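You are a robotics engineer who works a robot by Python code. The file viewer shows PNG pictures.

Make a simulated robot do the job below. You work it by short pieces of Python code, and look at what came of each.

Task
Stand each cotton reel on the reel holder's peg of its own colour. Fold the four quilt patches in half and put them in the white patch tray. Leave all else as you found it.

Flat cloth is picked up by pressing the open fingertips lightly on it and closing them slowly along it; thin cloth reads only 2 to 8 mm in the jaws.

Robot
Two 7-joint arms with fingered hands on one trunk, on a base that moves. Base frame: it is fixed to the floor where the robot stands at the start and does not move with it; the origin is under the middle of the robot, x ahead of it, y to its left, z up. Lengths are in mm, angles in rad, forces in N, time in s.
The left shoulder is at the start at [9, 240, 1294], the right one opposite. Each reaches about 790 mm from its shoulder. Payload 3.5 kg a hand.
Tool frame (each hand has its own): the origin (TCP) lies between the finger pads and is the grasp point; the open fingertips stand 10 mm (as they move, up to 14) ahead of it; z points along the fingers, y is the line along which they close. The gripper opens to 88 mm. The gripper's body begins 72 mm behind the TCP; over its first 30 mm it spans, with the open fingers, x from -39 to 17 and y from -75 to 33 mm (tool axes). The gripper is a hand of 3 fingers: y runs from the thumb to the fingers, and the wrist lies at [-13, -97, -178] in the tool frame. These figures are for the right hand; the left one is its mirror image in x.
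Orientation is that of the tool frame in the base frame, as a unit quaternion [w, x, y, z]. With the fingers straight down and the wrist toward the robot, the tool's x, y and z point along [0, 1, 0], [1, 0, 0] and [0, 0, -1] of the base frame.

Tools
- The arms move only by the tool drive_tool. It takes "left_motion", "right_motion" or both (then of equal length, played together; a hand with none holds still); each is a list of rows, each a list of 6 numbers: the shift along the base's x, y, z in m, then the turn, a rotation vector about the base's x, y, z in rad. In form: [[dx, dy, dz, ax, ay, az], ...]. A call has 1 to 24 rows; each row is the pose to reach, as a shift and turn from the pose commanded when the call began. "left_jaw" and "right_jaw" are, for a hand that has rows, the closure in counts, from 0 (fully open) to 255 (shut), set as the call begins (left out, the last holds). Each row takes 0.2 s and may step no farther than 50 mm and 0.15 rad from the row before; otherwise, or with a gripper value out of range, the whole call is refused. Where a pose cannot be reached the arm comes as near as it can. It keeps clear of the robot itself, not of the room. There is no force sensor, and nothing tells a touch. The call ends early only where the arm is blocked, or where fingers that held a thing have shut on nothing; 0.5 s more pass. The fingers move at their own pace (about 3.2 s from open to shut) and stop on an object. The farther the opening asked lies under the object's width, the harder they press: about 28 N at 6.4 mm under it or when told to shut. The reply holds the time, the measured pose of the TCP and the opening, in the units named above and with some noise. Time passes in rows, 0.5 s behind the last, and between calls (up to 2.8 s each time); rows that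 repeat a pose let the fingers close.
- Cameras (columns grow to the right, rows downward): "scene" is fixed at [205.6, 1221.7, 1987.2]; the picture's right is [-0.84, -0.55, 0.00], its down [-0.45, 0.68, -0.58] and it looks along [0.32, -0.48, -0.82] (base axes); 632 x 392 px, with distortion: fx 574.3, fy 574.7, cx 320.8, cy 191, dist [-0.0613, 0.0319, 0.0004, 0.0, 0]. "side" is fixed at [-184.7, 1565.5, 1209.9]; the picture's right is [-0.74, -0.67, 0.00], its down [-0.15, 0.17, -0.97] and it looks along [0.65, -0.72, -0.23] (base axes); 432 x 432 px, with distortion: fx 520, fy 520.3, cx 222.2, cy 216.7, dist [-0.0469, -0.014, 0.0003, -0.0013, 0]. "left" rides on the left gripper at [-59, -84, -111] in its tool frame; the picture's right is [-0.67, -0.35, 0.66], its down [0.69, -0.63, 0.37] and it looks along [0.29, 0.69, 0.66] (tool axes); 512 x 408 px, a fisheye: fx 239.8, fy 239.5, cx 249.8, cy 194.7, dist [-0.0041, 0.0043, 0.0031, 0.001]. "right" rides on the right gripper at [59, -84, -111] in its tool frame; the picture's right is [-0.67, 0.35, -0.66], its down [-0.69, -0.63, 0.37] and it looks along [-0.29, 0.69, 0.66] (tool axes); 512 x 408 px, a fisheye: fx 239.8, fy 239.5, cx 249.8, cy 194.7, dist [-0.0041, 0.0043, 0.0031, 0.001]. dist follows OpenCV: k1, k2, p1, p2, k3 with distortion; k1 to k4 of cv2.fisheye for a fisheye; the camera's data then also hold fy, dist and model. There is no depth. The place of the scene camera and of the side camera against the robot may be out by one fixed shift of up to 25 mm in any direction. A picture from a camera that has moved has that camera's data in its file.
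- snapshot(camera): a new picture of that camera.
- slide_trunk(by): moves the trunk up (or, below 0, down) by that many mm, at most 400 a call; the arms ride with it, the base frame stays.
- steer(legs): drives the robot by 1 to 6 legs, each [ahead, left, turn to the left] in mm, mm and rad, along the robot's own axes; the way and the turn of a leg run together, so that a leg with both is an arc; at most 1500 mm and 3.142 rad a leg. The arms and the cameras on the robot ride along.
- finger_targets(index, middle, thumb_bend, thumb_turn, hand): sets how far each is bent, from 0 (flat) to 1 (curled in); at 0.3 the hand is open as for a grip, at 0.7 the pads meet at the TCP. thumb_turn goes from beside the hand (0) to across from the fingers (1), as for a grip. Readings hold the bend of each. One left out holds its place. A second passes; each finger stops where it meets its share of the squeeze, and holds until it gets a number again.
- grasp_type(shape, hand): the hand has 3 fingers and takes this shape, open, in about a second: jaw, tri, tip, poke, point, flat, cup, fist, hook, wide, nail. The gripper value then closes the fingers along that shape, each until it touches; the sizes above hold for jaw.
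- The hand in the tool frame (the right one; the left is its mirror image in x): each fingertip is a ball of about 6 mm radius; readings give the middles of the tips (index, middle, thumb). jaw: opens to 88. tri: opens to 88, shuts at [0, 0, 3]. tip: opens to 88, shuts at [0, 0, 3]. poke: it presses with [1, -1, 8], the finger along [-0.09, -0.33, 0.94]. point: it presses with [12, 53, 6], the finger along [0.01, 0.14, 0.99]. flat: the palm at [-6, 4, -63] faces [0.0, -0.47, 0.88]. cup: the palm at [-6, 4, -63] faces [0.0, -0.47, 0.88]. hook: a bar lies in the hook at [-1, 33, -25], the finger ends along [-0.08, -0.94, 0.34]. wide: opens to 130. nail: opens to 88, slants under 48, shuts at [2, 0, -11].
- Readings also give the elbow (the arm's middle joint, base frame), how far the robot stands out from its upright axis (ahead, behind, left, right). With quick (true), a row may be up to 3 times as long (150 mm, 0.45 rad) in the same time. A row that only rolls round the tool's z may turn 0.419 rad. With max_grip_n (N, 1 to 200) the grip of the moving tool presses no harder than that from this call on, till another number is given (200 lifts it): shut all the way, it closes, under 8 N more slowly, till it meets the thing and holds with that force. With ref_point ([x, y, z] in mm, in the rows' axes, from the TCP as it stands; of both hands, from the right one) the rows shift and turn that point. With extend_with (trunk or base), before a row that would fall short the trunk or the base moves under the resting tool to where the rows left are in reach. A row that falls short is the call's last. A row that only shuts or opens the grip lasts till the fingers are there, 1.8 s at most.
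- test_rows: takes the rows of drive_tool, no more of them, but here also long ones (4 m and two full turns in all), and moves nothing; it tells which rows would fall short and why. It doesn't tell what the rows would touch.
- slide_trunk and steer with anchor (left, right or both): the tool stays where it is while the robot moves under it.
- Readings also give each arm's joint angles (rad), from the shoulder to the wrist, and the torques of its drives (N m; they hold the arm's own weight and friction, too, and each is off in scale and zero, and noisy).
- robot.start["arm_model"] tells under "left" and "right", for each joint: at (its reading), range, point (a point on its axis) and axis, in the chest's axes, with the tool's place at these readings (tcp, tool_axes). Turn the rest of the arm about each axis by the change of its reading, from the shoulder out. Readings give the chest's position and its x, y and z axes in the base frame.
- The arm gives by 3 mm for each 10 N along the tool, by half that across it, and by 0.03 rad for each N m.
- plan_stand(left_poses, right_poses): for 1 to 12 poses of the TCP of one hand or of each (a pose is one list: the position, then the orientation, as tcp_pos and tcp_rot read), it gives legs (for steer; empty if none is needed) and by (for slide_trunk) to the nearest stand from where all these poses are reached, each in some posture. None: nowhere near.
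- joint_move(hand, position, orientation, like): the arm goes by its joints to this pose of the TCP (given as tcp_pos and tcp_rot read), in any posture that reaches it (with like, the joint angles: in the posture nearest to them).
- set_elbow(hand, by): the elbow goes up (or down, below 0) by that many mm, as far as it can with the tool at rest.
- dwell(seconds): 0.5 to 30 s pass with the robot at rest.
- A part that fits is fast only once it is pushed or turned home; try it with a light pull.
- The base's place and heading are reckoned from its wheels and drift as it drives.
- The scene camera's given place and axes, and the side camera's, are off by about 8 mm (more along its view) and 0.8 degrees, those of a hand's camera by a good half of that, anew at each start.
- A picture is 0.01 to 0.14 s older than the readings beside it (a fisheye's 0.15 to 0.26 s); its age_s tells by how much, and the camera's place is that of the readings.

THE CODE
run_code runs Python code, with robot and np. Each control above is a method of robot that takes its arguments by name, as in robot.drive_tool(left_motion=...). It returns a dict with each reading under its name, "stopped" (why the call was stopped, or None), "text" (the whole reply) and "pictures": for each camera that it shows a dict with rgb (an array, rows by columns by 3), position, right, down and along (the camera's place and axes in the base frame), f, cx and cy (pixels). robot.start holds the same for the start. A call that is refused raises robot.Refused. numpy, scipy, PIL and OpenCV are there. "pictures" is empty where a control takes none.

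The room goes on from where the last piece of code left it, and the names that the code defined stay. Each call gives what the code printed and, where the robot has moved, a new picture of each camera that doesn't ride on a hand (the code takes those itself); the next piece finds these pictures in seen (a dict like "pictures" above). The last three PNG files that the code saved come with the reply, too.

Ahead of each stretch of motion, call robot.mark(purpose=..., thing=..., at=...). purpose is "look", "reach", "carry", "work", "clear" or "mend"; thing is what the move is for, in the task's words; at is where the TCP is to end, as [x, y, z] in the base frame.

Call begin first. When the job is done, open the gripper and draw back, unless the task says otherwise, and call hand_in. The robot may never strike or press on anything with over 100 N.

Request:
begin()

```text
The code runs in /workdir/runs/start0.
time: 0.0
left_tcp_pos: [325.2, 414.9, 984.3]
left_tcp_rot: [0.0, 0.707, 0.707, -0.001]
left_gripper_width: 87.7
left_shape: jaw
left_bend: [0.3, 0.3, 0.3, 0.97]
left_fingertips: [[-5.1, 49.0, 2.4], [8.7, 50.2, 3.0], [-0.1, -50.0, 1.8]]
left_joint angles: [-0.4, 1.107, 0.159, 2.213, 1.141, -1.185, 0.785]
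left_joint torques: [2.31, 8.9, 4.96, 2.48, -0.09, 0.21, 0.03]
left_elbow: [-47.0, 510.0, 1169.0]
right_tcp_pos: [402.7, 43.2, 1027.3]
right_tcp_rot: [0.0, 0.707, 0.707, -0.001]
right_gripper_width: 87.7
right_shape: jaw
right_bend: [0.3, 0.3, 0.3, 0.97]
right_fingertips: [[4.8, 49.3, 2.4], [-9.5, 50.6, 2.6], [0.4, -49.8, 1.0]]
right_joint angles: [0.545, -0.119, -0.689, 1.866, 0.651, -2.374, 1.653]
right_joint torques: [8.5, -3.87, 1.61, 4.38, -0.2, -0.05, 0.02]
right_elbow: [179.0, -171.0, 1043.0]
trunk travel left (down, up): [-366.0, 88.0]
robot x, y, heading: [-1.5, 0.6, -0.0]
stands out: [470.0, 250.0, 590.0, 300.0]
chest position: [-22.2, 2.4, 1291.9]
chest axes: [[0.9997, 0.0, -0.023], [0.0, 1.0, -0.0018], [0.023, 0.0018, 0.9997]]
at 0 s; pictures: scene, side
```

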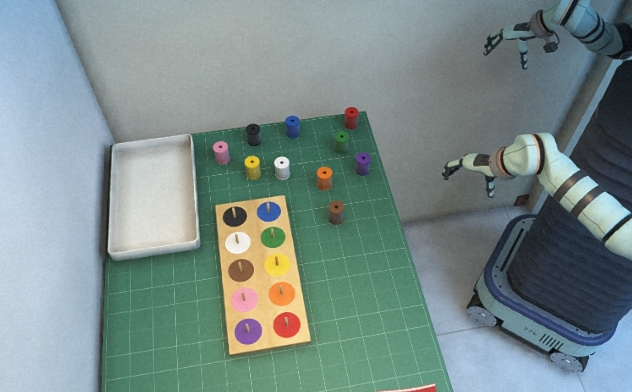

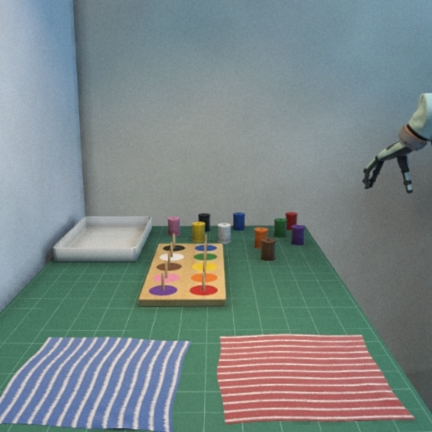

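```python
import numpy as np, cv2, os, json
from PIL import Image
print(os.getcwd())
print(robot.start.keys())
for k,v in robot.start.items():
    if k not in('pictures','text'): print(k, v)
P={}
for c in ['scene','side','left','right']:
    r=robot.snapshot(camera=c)
    p=r['pictures'][c]; P[c]=p
    print(c,{k:v for k,v in p.items() if k!='rgb'})
def save(p,name,s=2,crop=None):
    im=p['rgb'] if isinstance(p,dict) else p
    if crop: im=im[crop[1]:crop[3],crop[0]:crop[2]]
    im=cv2.resize(im,None,fx=s,fy=s,interpolation=cv2.INTER_CUBIC)
    Image.fromarray(im).save(name)
save(P['scene'],'scene0.png',2.5)
save(P['left'],'left0.png',2)
save(P['right'],'right0.png',2)
```

```text
/workdir/runs/start0
dict_keys(['stopped', 'text', 'time', 'left_tcp_pos', 'left_tcp_rot', 'left_gripper_width', 'left_shape', 'left_bend', 'left_fingertips', 'left_joint angles', 'left_joint torques', 'left_elbow', 'right_tcp_pos', 'right_tcp_rot', 'right_gripper_width', 'right_shape', 'right_bend', 'right_fingertips', 'right_joint angles', 'right_joint torques', 'right_elbow', 'trunk travel left (down, up)', 'robot x, y, heading', 'stands out', 'chest position', 'chest axes', 'pictures', 'arm_model'])
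stopped None
time 0.0
left_tcp_pos [325.2, 414.9, 984.3]
left_tcp_rot [0.0, 0.707, 0.707, -0.001]
left_gripper_width 87.7
left_shape jaw
left_bend [0.3, 0.3, 0.3, 0.97]
left_fingertips [[-5.1, 49.0, 2.4], [8.7, 50.2, 3.0], [-0.1, -50.0, 1.8]]
left_joint angles [-0.4, 1.107, 0.159, 2.213, 1.141, -1.185, 0.785]
left_joint torques [2.31, 8.9, 4.96, 2.48, -0.09, 0.21, 0.03]
left_elbow [-47.0, 510.0, 1169.0]
right_tcp_pos [402.7, 43.2, 1027.3]
right_tcp_rot [0.0, 0.707, 0.707, -0.001]
right_gripper_width 87.7
right_shape jaw
right_bend [0.3, 0.3, 0.3, 0.97]
right_fingertips [[4.8, 49.3, 2.4], [-9.5, 50.6, 2.6], [0.4, -49.8, 1.0]]
right_joint angles [0.545, -0.119, -0.689, 1.866, 0.651, -2.374, 1.653]
right_joint torques [8.5, -3.87, 1.61, 4.38, -0.2, -0.05, 0.02]
right_elbow [179.0, -171.0, 1043.0]
trunk travel left (down, up) [-366.0, 88.0]
robot x, y, heading [-1.5, 0.6, -0.0]
stands out [470.0, 250.0, 590.0, 300.0]
chest position [-22.2, 2.4, 1291.9]
chest axes [[0.9997, 0.0, -0.023], [0.0, 1.0, -0.0018], [0.023, 0.0018, 0.9997]]
arm_model {'left': {'at': [-0.39881, 1.10689, 0.15935, 2.21343, 1.14092, -1.18455, 0.7861], 'range': [[-1.15192, 2.96706], [-0.40143, 2.56563], [-2.56563, 2.56563], [0.03491, 2.51327], [-2.86234, 2.86234], [-2.86234, 2.86234], [-3.00197, 3.00197]], 'point': [[38.8, 170.6, 1.5], [31.1, 237.6, 3.1], [6.9, 317.0, -32.5], [-22.1, 507.7, -122.3], [72.8, 496.8, -130.8], [252.6, 423.5, -120.9], [286.7, 423.6, -164.1]], 'axis': [[0.0003, -0.9548, -0.2973], [0.9218, 0.1155, -0.37], [0.2683, -0.879, 0.3942], [-0.1299, -0.4384, -0.8893], [-0.9249, 0.3768, -0.0506], [-0.7908, -0.612, 0.0115], [-0.6197, -0.0019, 0.7849]], 'slides': [False, False, False, False, False, False, False], 'tcp': [353.4, 411.2, -296.6], 'tool_axes': [[-0.0001, 1.0, 0.0023], [0.9997, 0.0001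, 0.0226], [0.0226, 0.0023, -0.9997]]}, 'right': {'at': [0.54524, -0.11903, -0.68871, 1.86558, 0.65136, -2.37382, 1.65335], 'range': [[-1.15192, 2.96706], [-0.40143, 2.56563], [-2.56563, 2.56563], [0.03491, 2.51327], [-2.86234, 2.86234], [-2.86234, 2.86234], [-3.00197, 3.00197]], 'point': [[38.8, -175.4, 0.8], [49.2, -241.9, 3.5], [92.0, -227.5, -74.7], [207.2, -172.6, -245.0], [258.2, -101.7, -205.2], [329.1, 26.5, -77.5], [363.2, 26.5, -120.6]], 'axis': [[-0.0002, -0.9559, 0.2938], [-0.8546, -0.1524, -0.4965], [0.4745, 0.1595, -0.8657], [0.7061, -0.6562, 0.2662], [0.3651, 0.6594, 0.6572], [0.9874, 0.0705, 0.1418], [0.6193, 0.0009, -0.7852]], 'slides': [False, False, False, False, False, False, False], 'tcp': [429.9, 39.4, -253.1], 'tool_axes': [[0.0006, 1.0, 0.0016], [0.9998, -0.0006, 0.0221], [0.0221, 0.0016, -0.9998]]}}
scene {'position': array([ 205.6, 1221.7, 1987.2]), 'right': array([-0.8371, -0.5471,  0.    ]), 'down': array([-0.447 ,  0.684 , -0.5765]), 'along': array([ 0.3154, -0.4826, -0.8171]), 'f': 574.3, 'cx': 320.8, 'cy': 191.0, 'fy': 574.7, 'dist': array([-0.0613,  0.0319,  0.0004,  0.    ,  0.    ]), 'model': 'radial', 'age_s': 0.041}
side {'position': array([-184.7, 1565.5, 1209.9]), 'right': array([-0.7437, -0.6685,  0.    ]), 'down': array([-0.1529,  0.1701, -0.9735]), 'along': array([ 0.6508, -0.724 , -0.2288]), 'f': 520.0, 'cx': 222.2, 'cy': 216.7, 'fy': 520.3, 'dist': array([-0.0469, -0.014 ,  0.0003, -0.0013,  0.    ]), 'model': 'radial', 'age_s': 0.093}
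left {'position': array([ 240.6,  356.2, 1095.2]), 'right': array([-0.3502, -0.671 , -0.6536]), 'down': array([-0.63  ,  0.685 , -0.3658]), 'along': array([ 0.6932,  0.2837, -0.6626]), 'f': 239.8, 'cx': 249.8, 'cy': 194.7, 'fy': 239.5, 'dist': array([-0.0041,  0.0043,  0.0031,  0.001 ]), 'model': 'fisheye', 'age_s': 0.181}
right {'position': array([ 318.1,  102.2, 1138.3]), 'right': array([ 0.3495, -0.6686,  0.6563]), 'down': array([-0.6313, -0.6857, -0.3623]), 'along': array([ 0.6924, -0.2877, -0.6618]), 'f': 239.8, 'cx': 249.8, 'cy': 194.7, 'fy': 239.5, 'dist': array([-0.0041,  0.0043,  0.0031,  0.001 ]), 'model': 'fisheye', 'age_s': 0.181}
at 0 s; pictures: scene0.png, left0.png, right0.png
```

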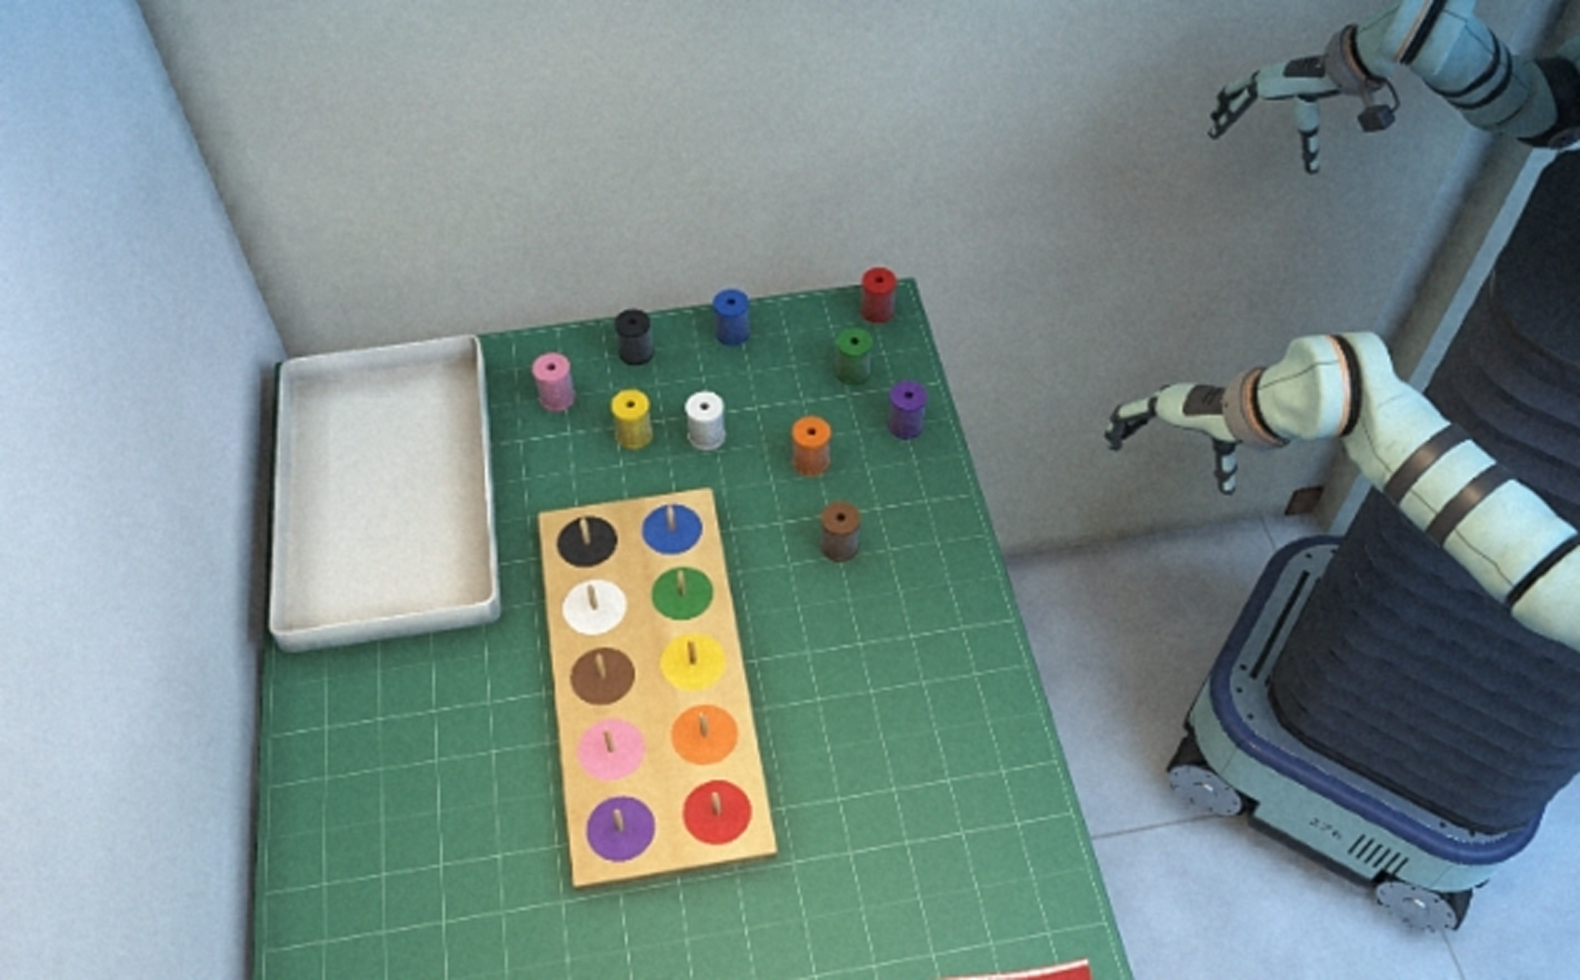

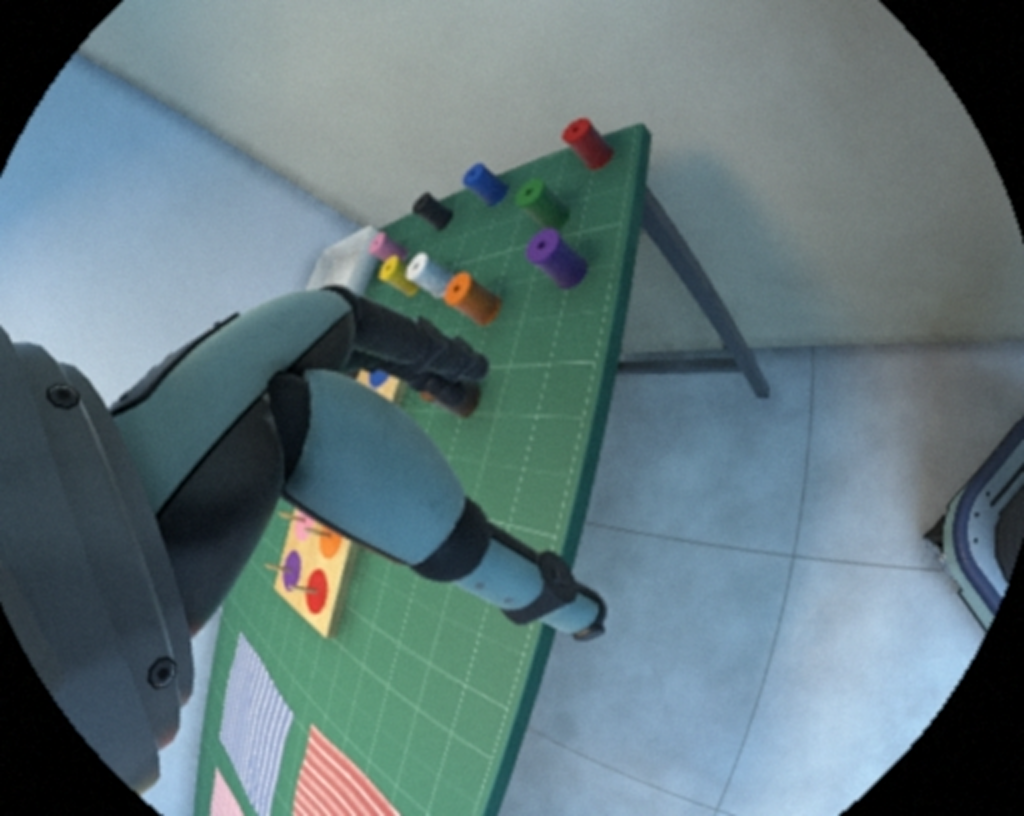

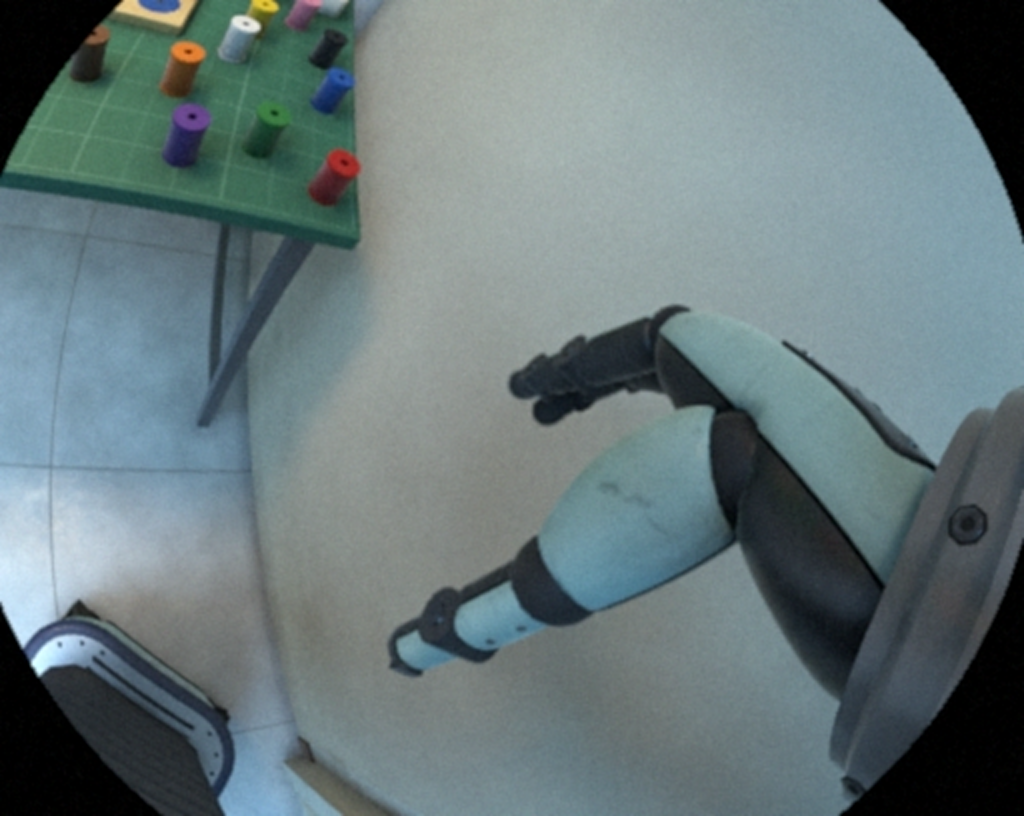

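```python
open('/workdir/geo.py','w').write('''
import numpy as np, cv2
from PIL import Image
from scipy.spatial.transform import Rotation as Rot
def camR(p): 
    R=np.array([p['right'],p['down'],p['along']],float)
    U,S,V=np.linalg.svd(R); return U@V
def proj(p,X):
    X=np.atleast_2d(np.array(X,float)); c=(X-np.array(p['position']))@camR(p).T
    d=p['dist']
    if p['model']=='fisheye':
        r=np.hypot(c[:,0],c[:,1]); th=np.arctan2(r,c[:,2])
        td=th*(1+d[0]*th**2+d[1]*th**4+d[2]*th**6+d[3]*th**8)
        s=td/np.maximum(r,1e-9); x=c[:,0]*s; y=c[:,1]*s
    else:
        a=c[:,0]/c[:,2]; b=c[:,1]/c[:,2]; r2=a*a+b*b
        k=1+d[0]*r2+d[1]*r2**2+d[4]*r2**3
        x=a*k+2*d[2]*a*b+d[3]*(r2+2*a*a); y=b*k+d[2]*(r2+2*b*b)+2*d[3]*a*b
    return np.stack([x*p['f']+p['cx'],y*p['fy']+p['cy']],1)
def ray(p,uv):
    uv=np.atleast_2d(np.array(uv,float)); x=(uv[:,0]-p['cx'])/p['f']; y=(uv[:,1]-p['cy'])/p['fy']; d=p['dist']
    if p['model']=='fisheye':
        td=np.hypot(x,y); th=td.copy()
        for i in range(20): th=td/(1+d[0]*th**2+d[1]*th**4+d[2]*th**6+d[3]*th**8)
        s=np.sin(th)/np.maximum(td,1e-9); c=np.stack([x*s,y*s,np.cos(th)],1)
    else:
        a=x.copy(); b=y.copy()
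        for i in range(20):
            r2=a*a+b*b; k=1+d[0]*r2+d[1]*r2**2+d[4]*r2**3
            a=(x-2*d[2]*a*b-d[3]*(r2+2*a*a))/k; b=(y-d[2]*(r2+2*b*b)-2*d[3]*a*b)/k
        c=np.stack([a,b,np.ones_like(a)],1); c/=np.linalg.norm(c,axis=1)[:,None]
    return c@camR(p)
def onz(p,uv,z):
    r=ray(p,uv); o=np.array(p['position']); t=(z-o[2])/r[:,2]; return o+r*t[:,None]
def tri(obs):
    A=np.zeros((3,3)); b=np.zeros(3)
    for p,uv in obs:
        r=ray(p,uv)[0]; M=np.eye(3)-np.outer(r,r); A+=M; b+=M@np.array(p['position'])
    X=np.linalg.solve(A,b)
    return X,[np.round(proj(p,X)[0]-np.array(uv),1).tolist() for p,uv in obs]
def save(p,name,s=2,crop=None,grid=0):
    im=p['rgb'] if isinstance(p,dict) else p
    x0=y0=0
    if crop is not None:
        crop=[int(c) for c in crop]; crop[0]=max(crop[0],0); crop[1]=max(crop[1],0)
        im=im[crop[1]:crop[3],crop[0]:crop[2]]; x0,y0=crop[0],crop[1]
    im=np.clip(cv2.resize(im.astype(np.float32),None,fx=s,fy=s,interpolation=cv2.INTER_CUBIC),0,255).astype(np.uint8).copy()
    if grid:
        h,w=im.shape[:2]
        for u in range((x0//grid+1)*grid,x0+int(w/s),grid):
            x=int((u-x0+.5)*s); cv2.line(im,(x,0),(x,8),(255,255,0),1); cv2.putText(im,str(u),(x-12,20),0,.4,(255,255,0),1)
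        for v in range((y0//grid+1)*grid,y0+int(h/s),grid):
            y=int((v-y0+.5)*s); cv2.line(im,(0,y),(8,y),(255,255,0),1); cv2.putText(im,str(v),(10,y+4),0,.4,(255,255,0),1)
    if name: Image.fromarray(im).save(name)
    return im
def ortho(p,z,org,ex,ey,W,H,mmpp=1.0):
    # picture column j -> org+ex*j*mmpp, row i -> org+ey*i*mmpp
    j,i=np.meshgrid(np.arange(W),np.arange(H))
    X=np.array([org[0],org[1],z])+j.reshape(-1,1)*mmpp*np.array([ex[0],ex[1],0])+i.reshape(-1,1)*mmpp*np.array([ey[0],ey[1],0])
    uv=proj(p,X).astype(np.float32)
    c=(X-np.array(p['position']))@camR(p).T
    if p['model']!='fisheye': uv[(c[:,2]<=0)|(np.hypot(c[:,0],c[:,1])>c[:,2])]=-100
    return np.clip(cv2.remap(p['rgb'].astype(np.float32),uv[:,0].reshape(H,W),uv[:,1].reshape(H,W),cv2.INTER_CUBIC),0,255).astype(np.uint8)
def q2R(q): return Rot.from_quat([q[1],q[2],q[3],q[0]]).as_matrix()
def R2q(R):
    q=Rot.from_matrix(R).as_quat(); return [float(q[3]),float(q[0]),float(q[1]),float(q[2])]
''')
import sys; sys.path.insert(0,'/workdir')
from geo import *
np.set_printoptions(precision=1,suppress=True,linewidth=160)
def snap(c,n=4):
    ps=[robot.snapshot(camera=c)['pictures'][c] for i in range(n)]
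    p=dict(ps[-1]); p['rgb']=np.mean([q['rgb'].astype(np.float32) for q in ps],0)
    for k in ['position','right','down','along']: p[k]=np.mean([q[k] for q in ps],0)
    p['diff']=float(np.abs(ps[0]['rgb'].astype(float)-ps[-1]['rgb']).mean())
    return p
P0={c:snap(c,8) for c in ['scene','side','left','right']}
print({c:P0[c]['diff'] for c in P0})
print(robot.snapshot(camera='scene')['text'])
save(P0['scene'],'a.png',5,(190,90,400,240),10)
save(P0['side'],'b.png',6,(125,195,325,320),10)
save(P0['scene'],'c.png',5,(190,180,340,370),10)
```

```text
{'scene': 2.6010088370791355, 'side': 2.1060206618655695, 'left': 2.021749259599673, 'right': 4.154268152573529}
taken
at 0 s; pictures: a.png, b.png, c.png
```

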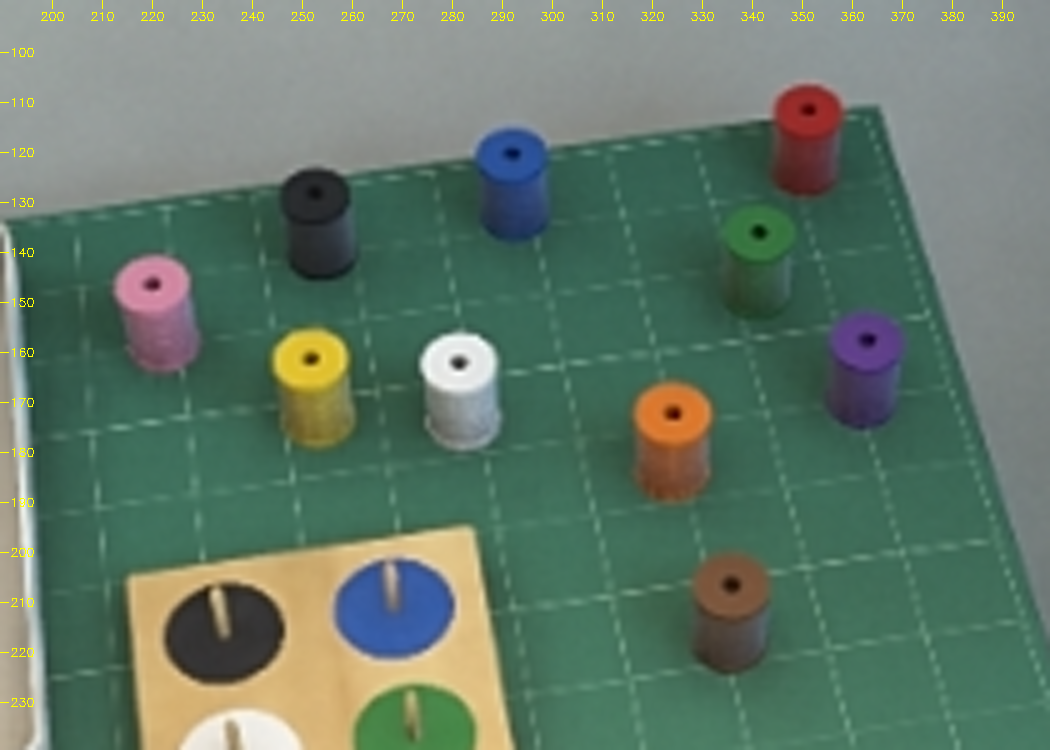

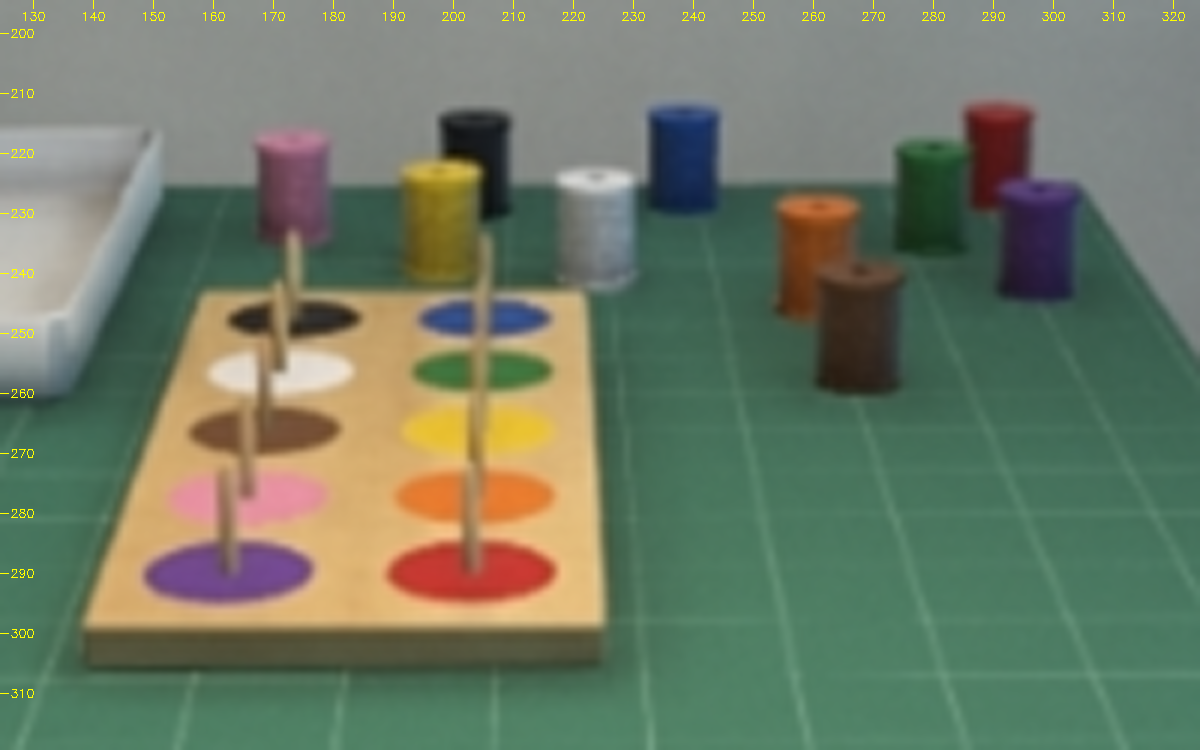

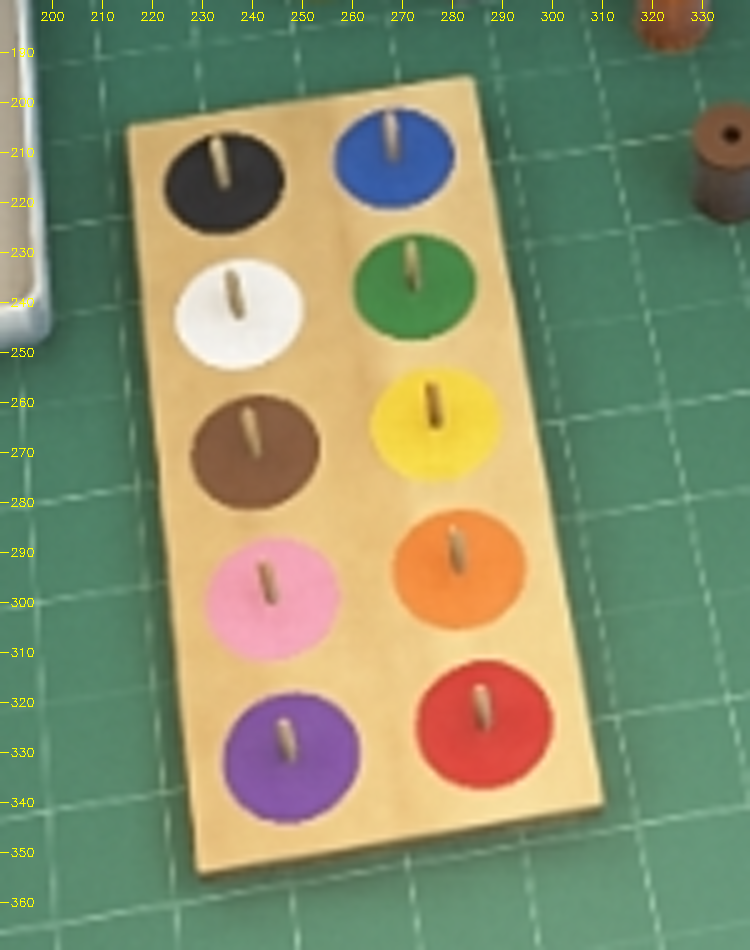

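```python
save(P0['left'],'a.png',6,(170,45,340,220),10)
save(P0['right'],'b.png',6,(20,0,200,135),10)
save(P0['left'],'c.png',6,(85,235,260,408),10)
```

```text
at 0 s; pictures: a.png, b.png, c.png
```

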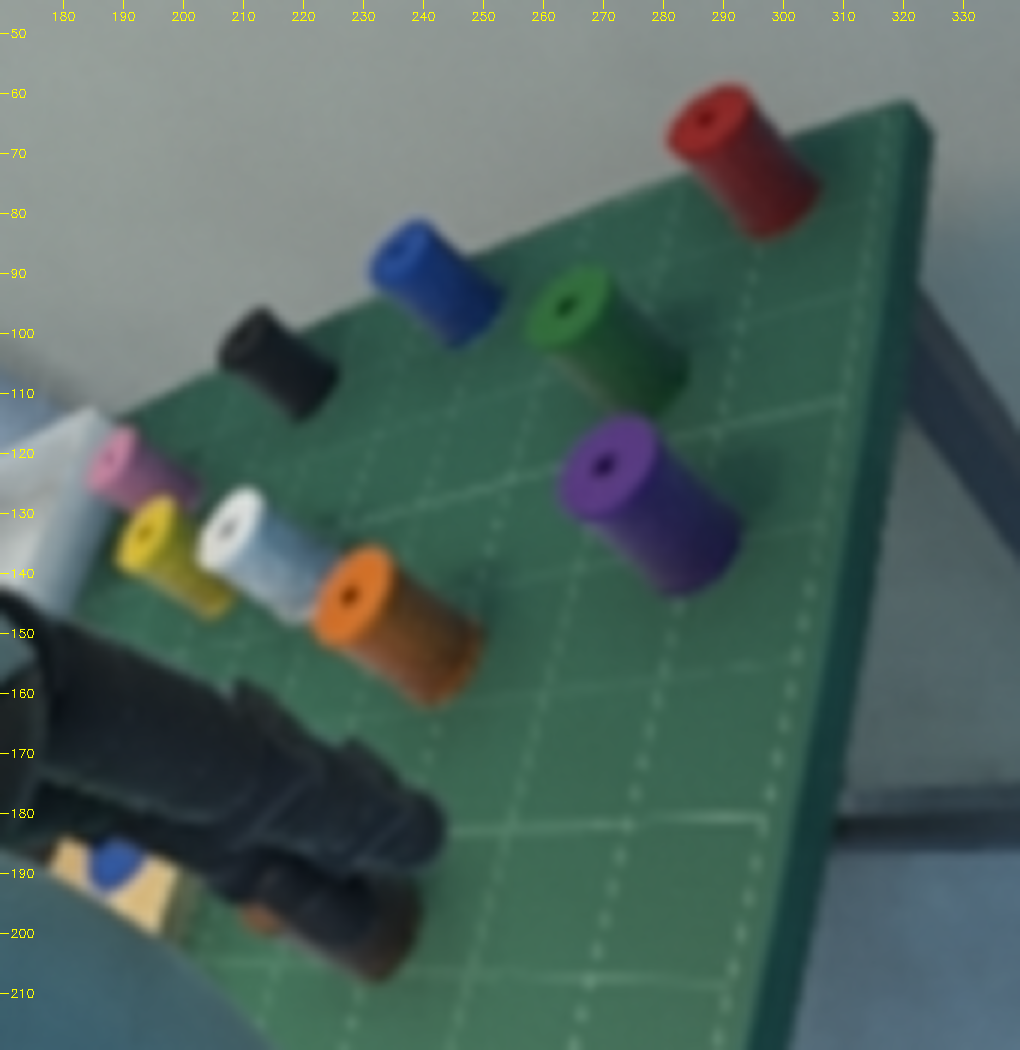

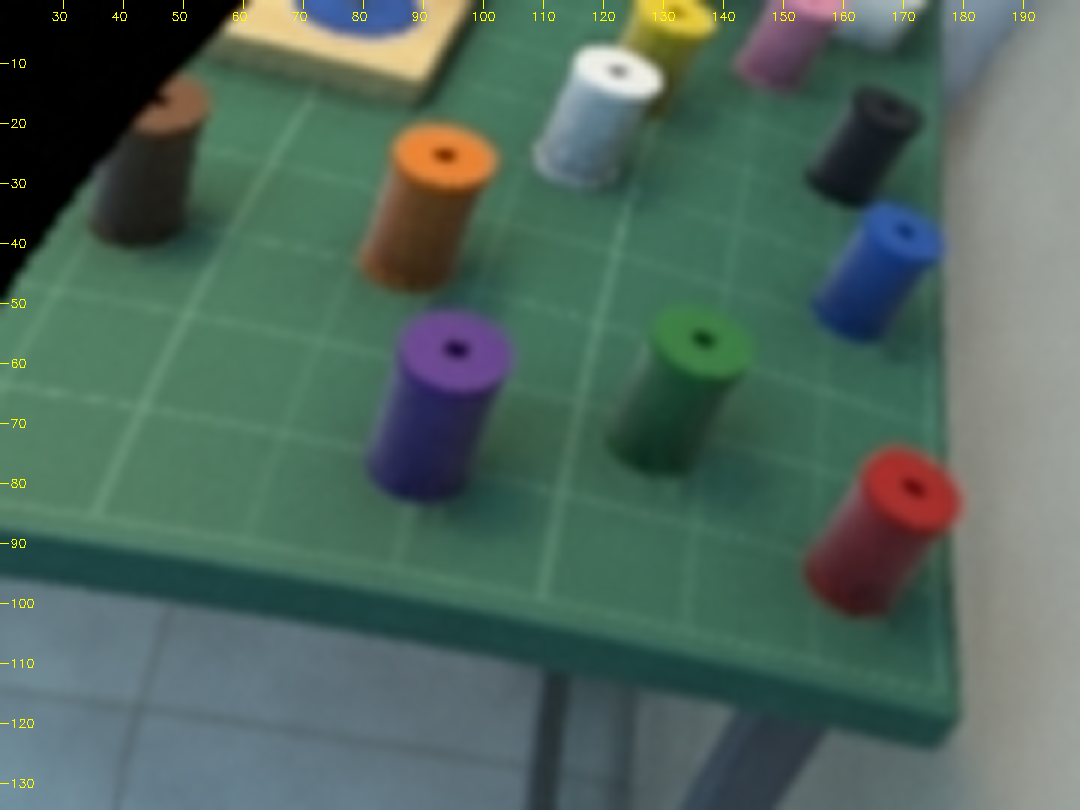

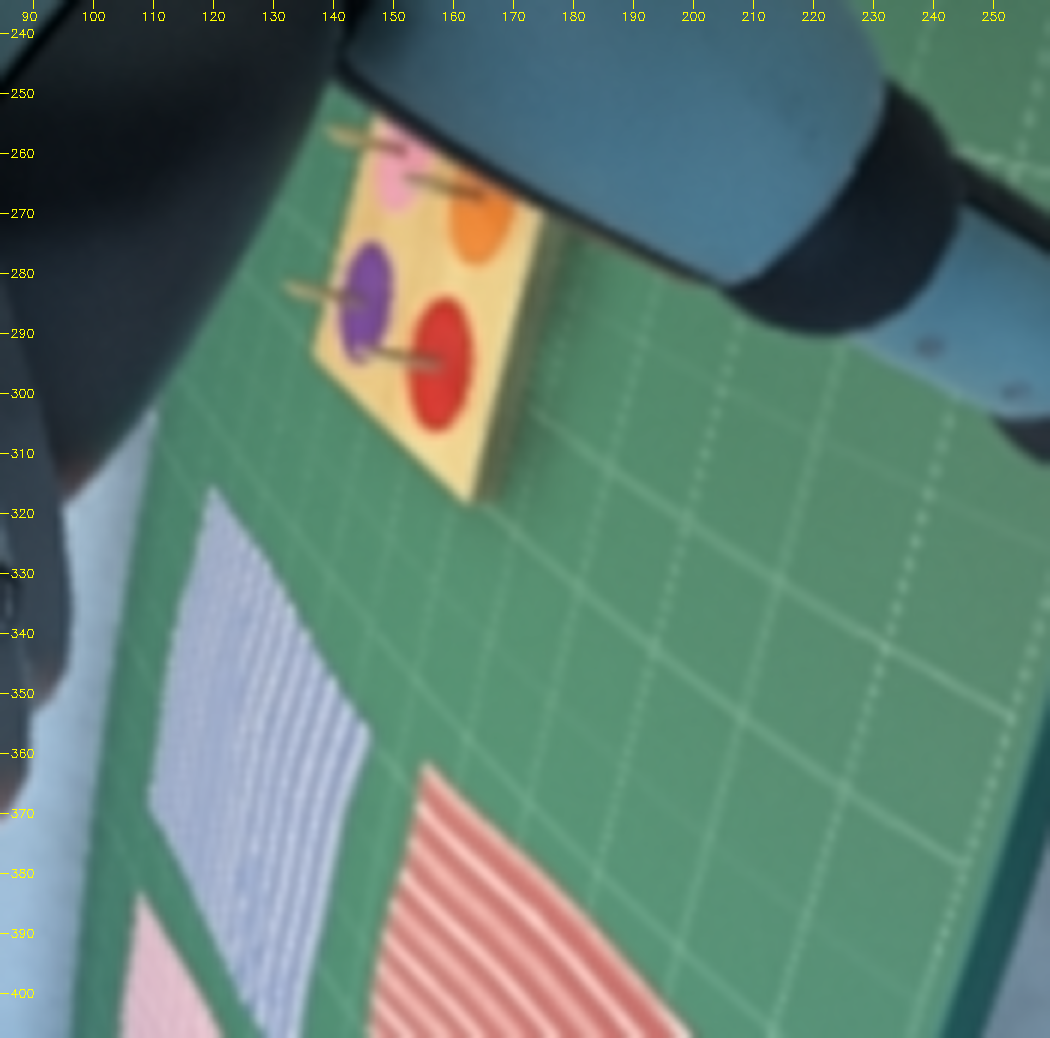

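```python
def px(x,y,s,x0,y0): return [x/s-.5+x0,y/s-.5+y0]
sc=lambda x,y:px(x,y,5,190,90); sd=lambda x,y:px(x,y,6,125,195); sc2=lambda x,y:px(x,y,5,190,180)
lf=lambda x,y:px(x,y,6,170,45); rt=lambda x,y:px(x,y,6,20,0); lf2=lambda x,y:px(x,y,6,85,235)
H={'red':dict(scene=sc(808,110),side=sd(999,110),left=lf(706,119),right=rt(913,487)),
'green':dict(scene=sc(759,232),side=sd(934,147),left=lf(567,306),right=rt(703,339)),
'purple':dict(scene=sc(868,340),side=sd(1040,187),left=lf(604,466),right=rt(457,349)),
'blue':dict(scene=sc(512,154),side=sd(685,113),left=lf(399,250),right=rt(905,231)),
'black':dict(scene=sc(315,192),side=sd(476,117),left=lf(242,337),right=rt(886,109)),
'pink':dict(scene=sc(152,284),side=sd(293,138),left=lf(110,457)),
'yellow':dict(scene=sc(311,358),side=sd(440,170),left=lf(145,533)),
'white':dict(scene=sc(459,363),side=sd(596,177),left=lf(228,529),right=rt(618,71)),
'orange':dict(scene=sc(673,413),side=sd(818,207),left=lf(350,596),right=rt(445,155)),
'brown':dict(scene=sc(731,584),side=sd(861,271)),
'corner':dict(scene=sc(879,105),side=sd(1080,185),left=lf(908,99),right=rt(958,712))}
for k,o in H.items():
    print(k,*tri([(P0[c],uv) for c,uv in o.items()]))
    print('    fixed',*tri([(P0[c],o[c]) for c in ['scene','side']]), ' hands', tri([(P0[c],o[c]) for c in ['left','right']]) if 'right' in o else '')
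D={'black':(sc2(224,183),sd(294,318)),'blue':(sc2(394,158),sd(485,318)),'purple':(sc2(292,757),sd(229,572)),'red':(sc2(484,724),sd(472,571))}
for k,(a,b) in D.items(): print(k,*tri([(P0['scene'],a),(P0['side'],b)]))
```

```text
red [720.5 247.2 833.7] [[6.9, -4.9], [-2.5, 5.0], [-3.0, 3.2], [2.6, -3.3]]
    fixed [705.4 282.3 856.7] [[5.4, -0.6], [-4.8, 0.4]]  hands (array([699.9, 240.8, 842.3]), [[1.2, 0.6], [0.7, -1.3]])
green [696.6 338.  834.1] [[6.8, -4.9], [-2.5, 5.2], [-3.3, 3.7], [3.2, -3.0]]
    fixed [682.3 369.8 856.8] [[5.4, -0.6], [-4.8, 0.4]]  hands (array([674.3, 327.7, 844.3]), [[1.2, 0.5], [0.6, -1.2]])
purple [610.8 370.5 834.4] [[6.7, -4.8], [-2.4, 5.4], [-3.6, 3.9], [3.5, -3.6]]
    fixed [599.2 400.9 856.6] [[5.2, -0.5], [-4.8, 0.4]]  hands (array([593.1, 359.4, 843.7]), [[1.5, 0.7], [0.7, -1.4]])
blue [839.2 362.8 834.1] [[6.6, -5.2], [-2.8, 4.8], [-2.7, 3.6], [2.8, -2.0]]
    fixed [819.8 394.9 857.3] [[5.5, -0.8], [-4.8, 0.2]]  hands (array([807.2, 350.4, 846.4]), [[1.0, 0.4], [0.5, -1.0]])
black [911.2 445.1 834.9] [[6.5, -4.8], [-3.0, 4.9], [-2.4, 3.5], [3.3, -2.0]]
    fixed [890.9 473.5 858.1] [[5.5, -0.9], [-4.8, 0.1]]  hands (array([870.1, 427.1, 848.6]), [[1.1, 0.5], [0.6, -1.1]])
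pink [949.1 540.6 837.5] [[5.6, -7.0], [-3.7, 4.1], [-2.6, 2.5]]
    fixed [922.5 569.3 859.5] [[5.6, -1.0], [-4.9, 0.0]]  hands 
yellow [849.  536.3 836.9] [[5.4, -6.4], [-3.6, 4.2], [-2.8, 2.4]]
    fixed [826.8 563.1 857.8] [[5.3, -0.9], [-4.8, 0.1]]  hands 
white [780.  498.  834.8] [[6.4, -5.2], [-3.0, 5.3], [-2.7, 3.8], [3.3, -2.2]]
    fixed [762.5 525.3 857.9] [[5.4, -0.8], [-4.9, 0.2]]  hands (array([748.7, 477.8, 847.9]), [[1.1, 0.4], [0.5, -1.0]])
orange [670.2 466.  833.9] [[6.4, -4.7], [-2.8, 5.1], [-3.1, 4.0], [3.7, -2.6]]
    fixed [657.3 491.9 855. ] [[5.2, -0.7], [-4.8, 0.3]]  hands (array([646.3, 448.9, 846.2]), [[1.3, 0.5], [0.6, -1.2]])
brown [579.6 562.1 854.4] [[5.3, -0.6], [-5.0, 0.3]]
    fixed [579.6 562.1 854.4] [[5.3, -0.6], [-5.0, 0.3]]  hands 
corner [710.7 180.  783.3] [[6.7, -4.6], [-2.0, 4.5], [-3.0, 3.0], [2.3, -3.2]]
    fixed [697.2 216.  806.2] [[5.0, -0.5], [-4.5, 0.4]]  hands (array([690.1, 175.9, 794.4]), [[1.0, 0.5], [0.5, -1.1]])
black [778.4 701.8 826. ] [[5.5, -1.1], [-5.2, 0.0]]
blue [718.6 645.4 825.2] [[5.4, -0.9], [-5.1, 0.1]]
purple [578.  915.  823.6] [[5.2, -1.3], [-5.6, 0.1]]
red [518.1 858.3 823. ] [[5.2, -1.0], [-5.5, 0.2]]
at 0 s; pictures: none, as the robot has not moved
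```

```python
a=np.radians(43.4); eu=np.array([np.cos(a),np.sin(a)]); ev=np.array([-np.sin(a),np.cos(a)])
org=np.array([697,200])+eu*700+ev*1500
ims=[]
for c,z in [('scene',806),('side',806),('left',794)]:
    im=ortho(P0[c],z,org,-ev,-eu,1600,800,1.0); Image.fromarray(im).save(c+'_o.png')
```

```text
at 0 s; pictures: scene_o.png, side_o.png, left_o.png
```

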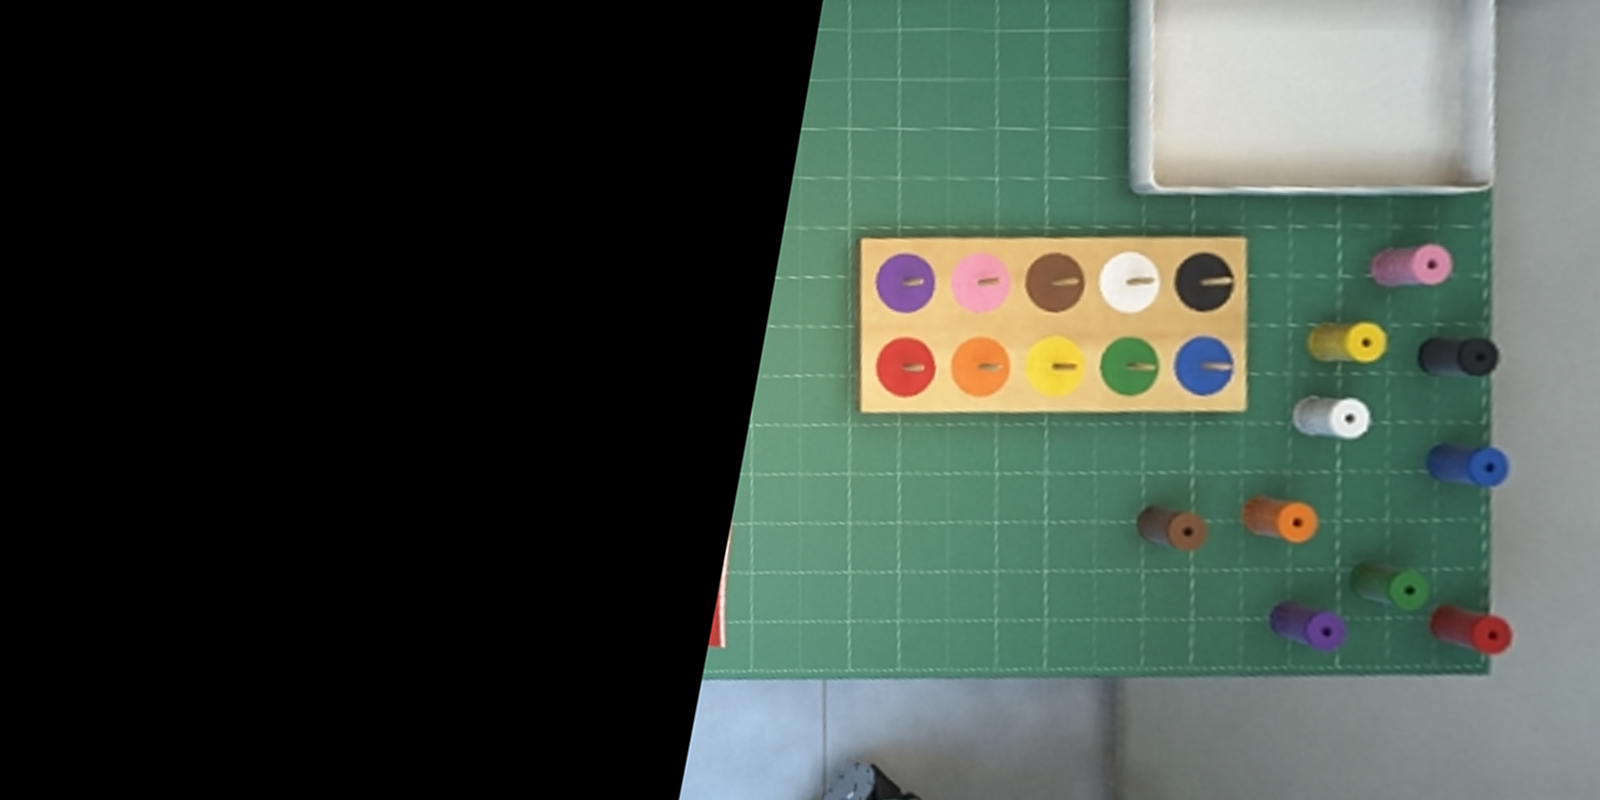

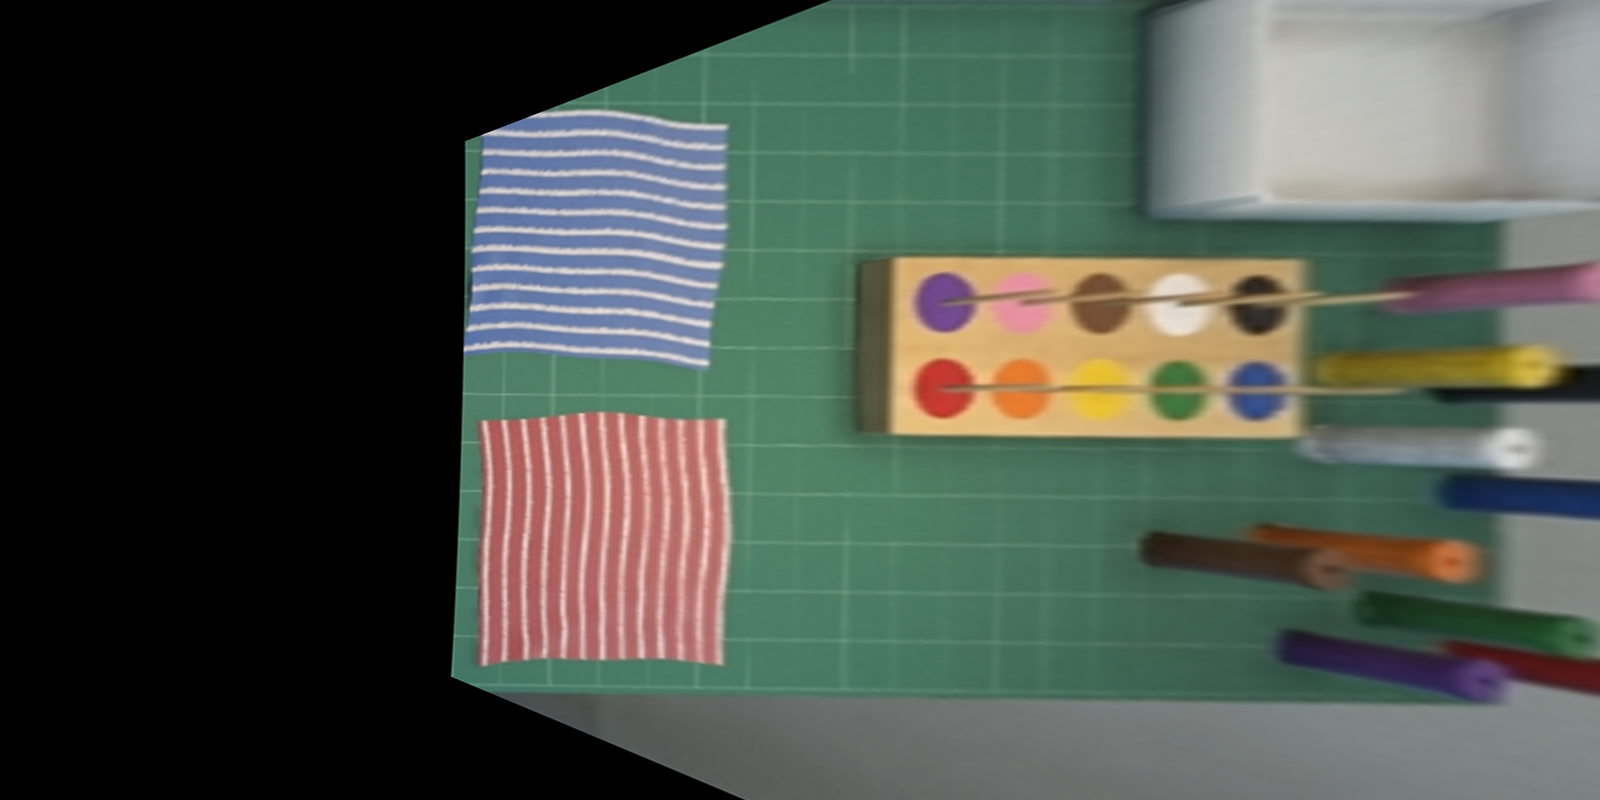

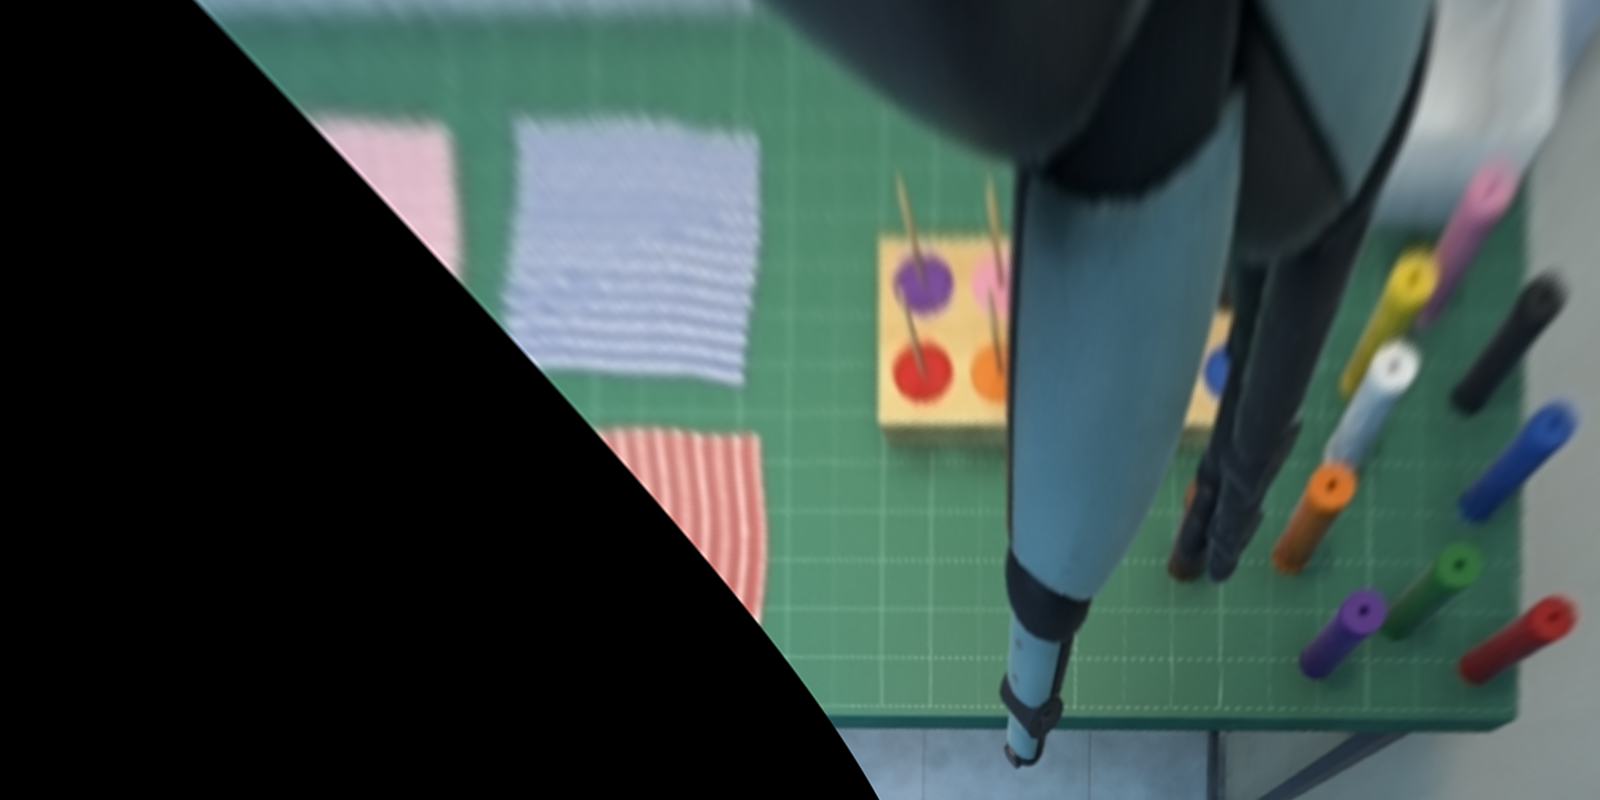

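```python
S0=robot.start
def tipsW(S,h): 
    R=q2R(S[h+'_tcp_rot']); return np.array(S[h+'_tcp_pos'])+np.array(S[h+'_fingertips'])@R.T
def overlay(p,X,s,crop,name=None,grid=10,col=(255,0,255),r=2):
    crop=[max(int(c),0) for c in crop]
    im=save(p,None,s,crop,grid)
    for u in proj(p,X):
        cv2.circle(im,(int((u[0]-crop[0]+.5)*s),int((u[1]-crop[1]+.5)*s)),r,col,-1)
    if name: Image.fromarray(im).save(name)
    return im
T=np.vstack([tipsW(S0,'left'),tipsW(S0,'right')])
g=lambda p:dict(p,rgb=255*(p['rgb']/255)**.7)
a=overlay(g(P0['scene']),T,8,(430,145,510,205)); b=overlay(g(P0['scene']),T,8,(470,15,550,75)); c=overlay(g(P0['side']),T,8,(350,140,430,200))
Image.fromarray(np.vstack([np.hstack([a,b]),np.hstack([c,c*0])])).save('a.png')
a=overlay(g(P0['left']),T[:3],8,(195,155,265,225)); b=overlay(g(P0['left']),T[:3],8,(255,270,325,340))
c=overlay(g(P0['right']),T[3:],8,(240,155,310,225)); d=overlay(g(P0['right']),T[3:],8,(180,285,250,355))
Image.fromarray(np.vstack([np.hstack([a,b]),np.hstack([c,d])])).save('b.png')
save(P0['scene'],'c.png',6,(95,120,215,270),10)
```

```text
at 0 s; pictures: a.png, b.png, c.png
```

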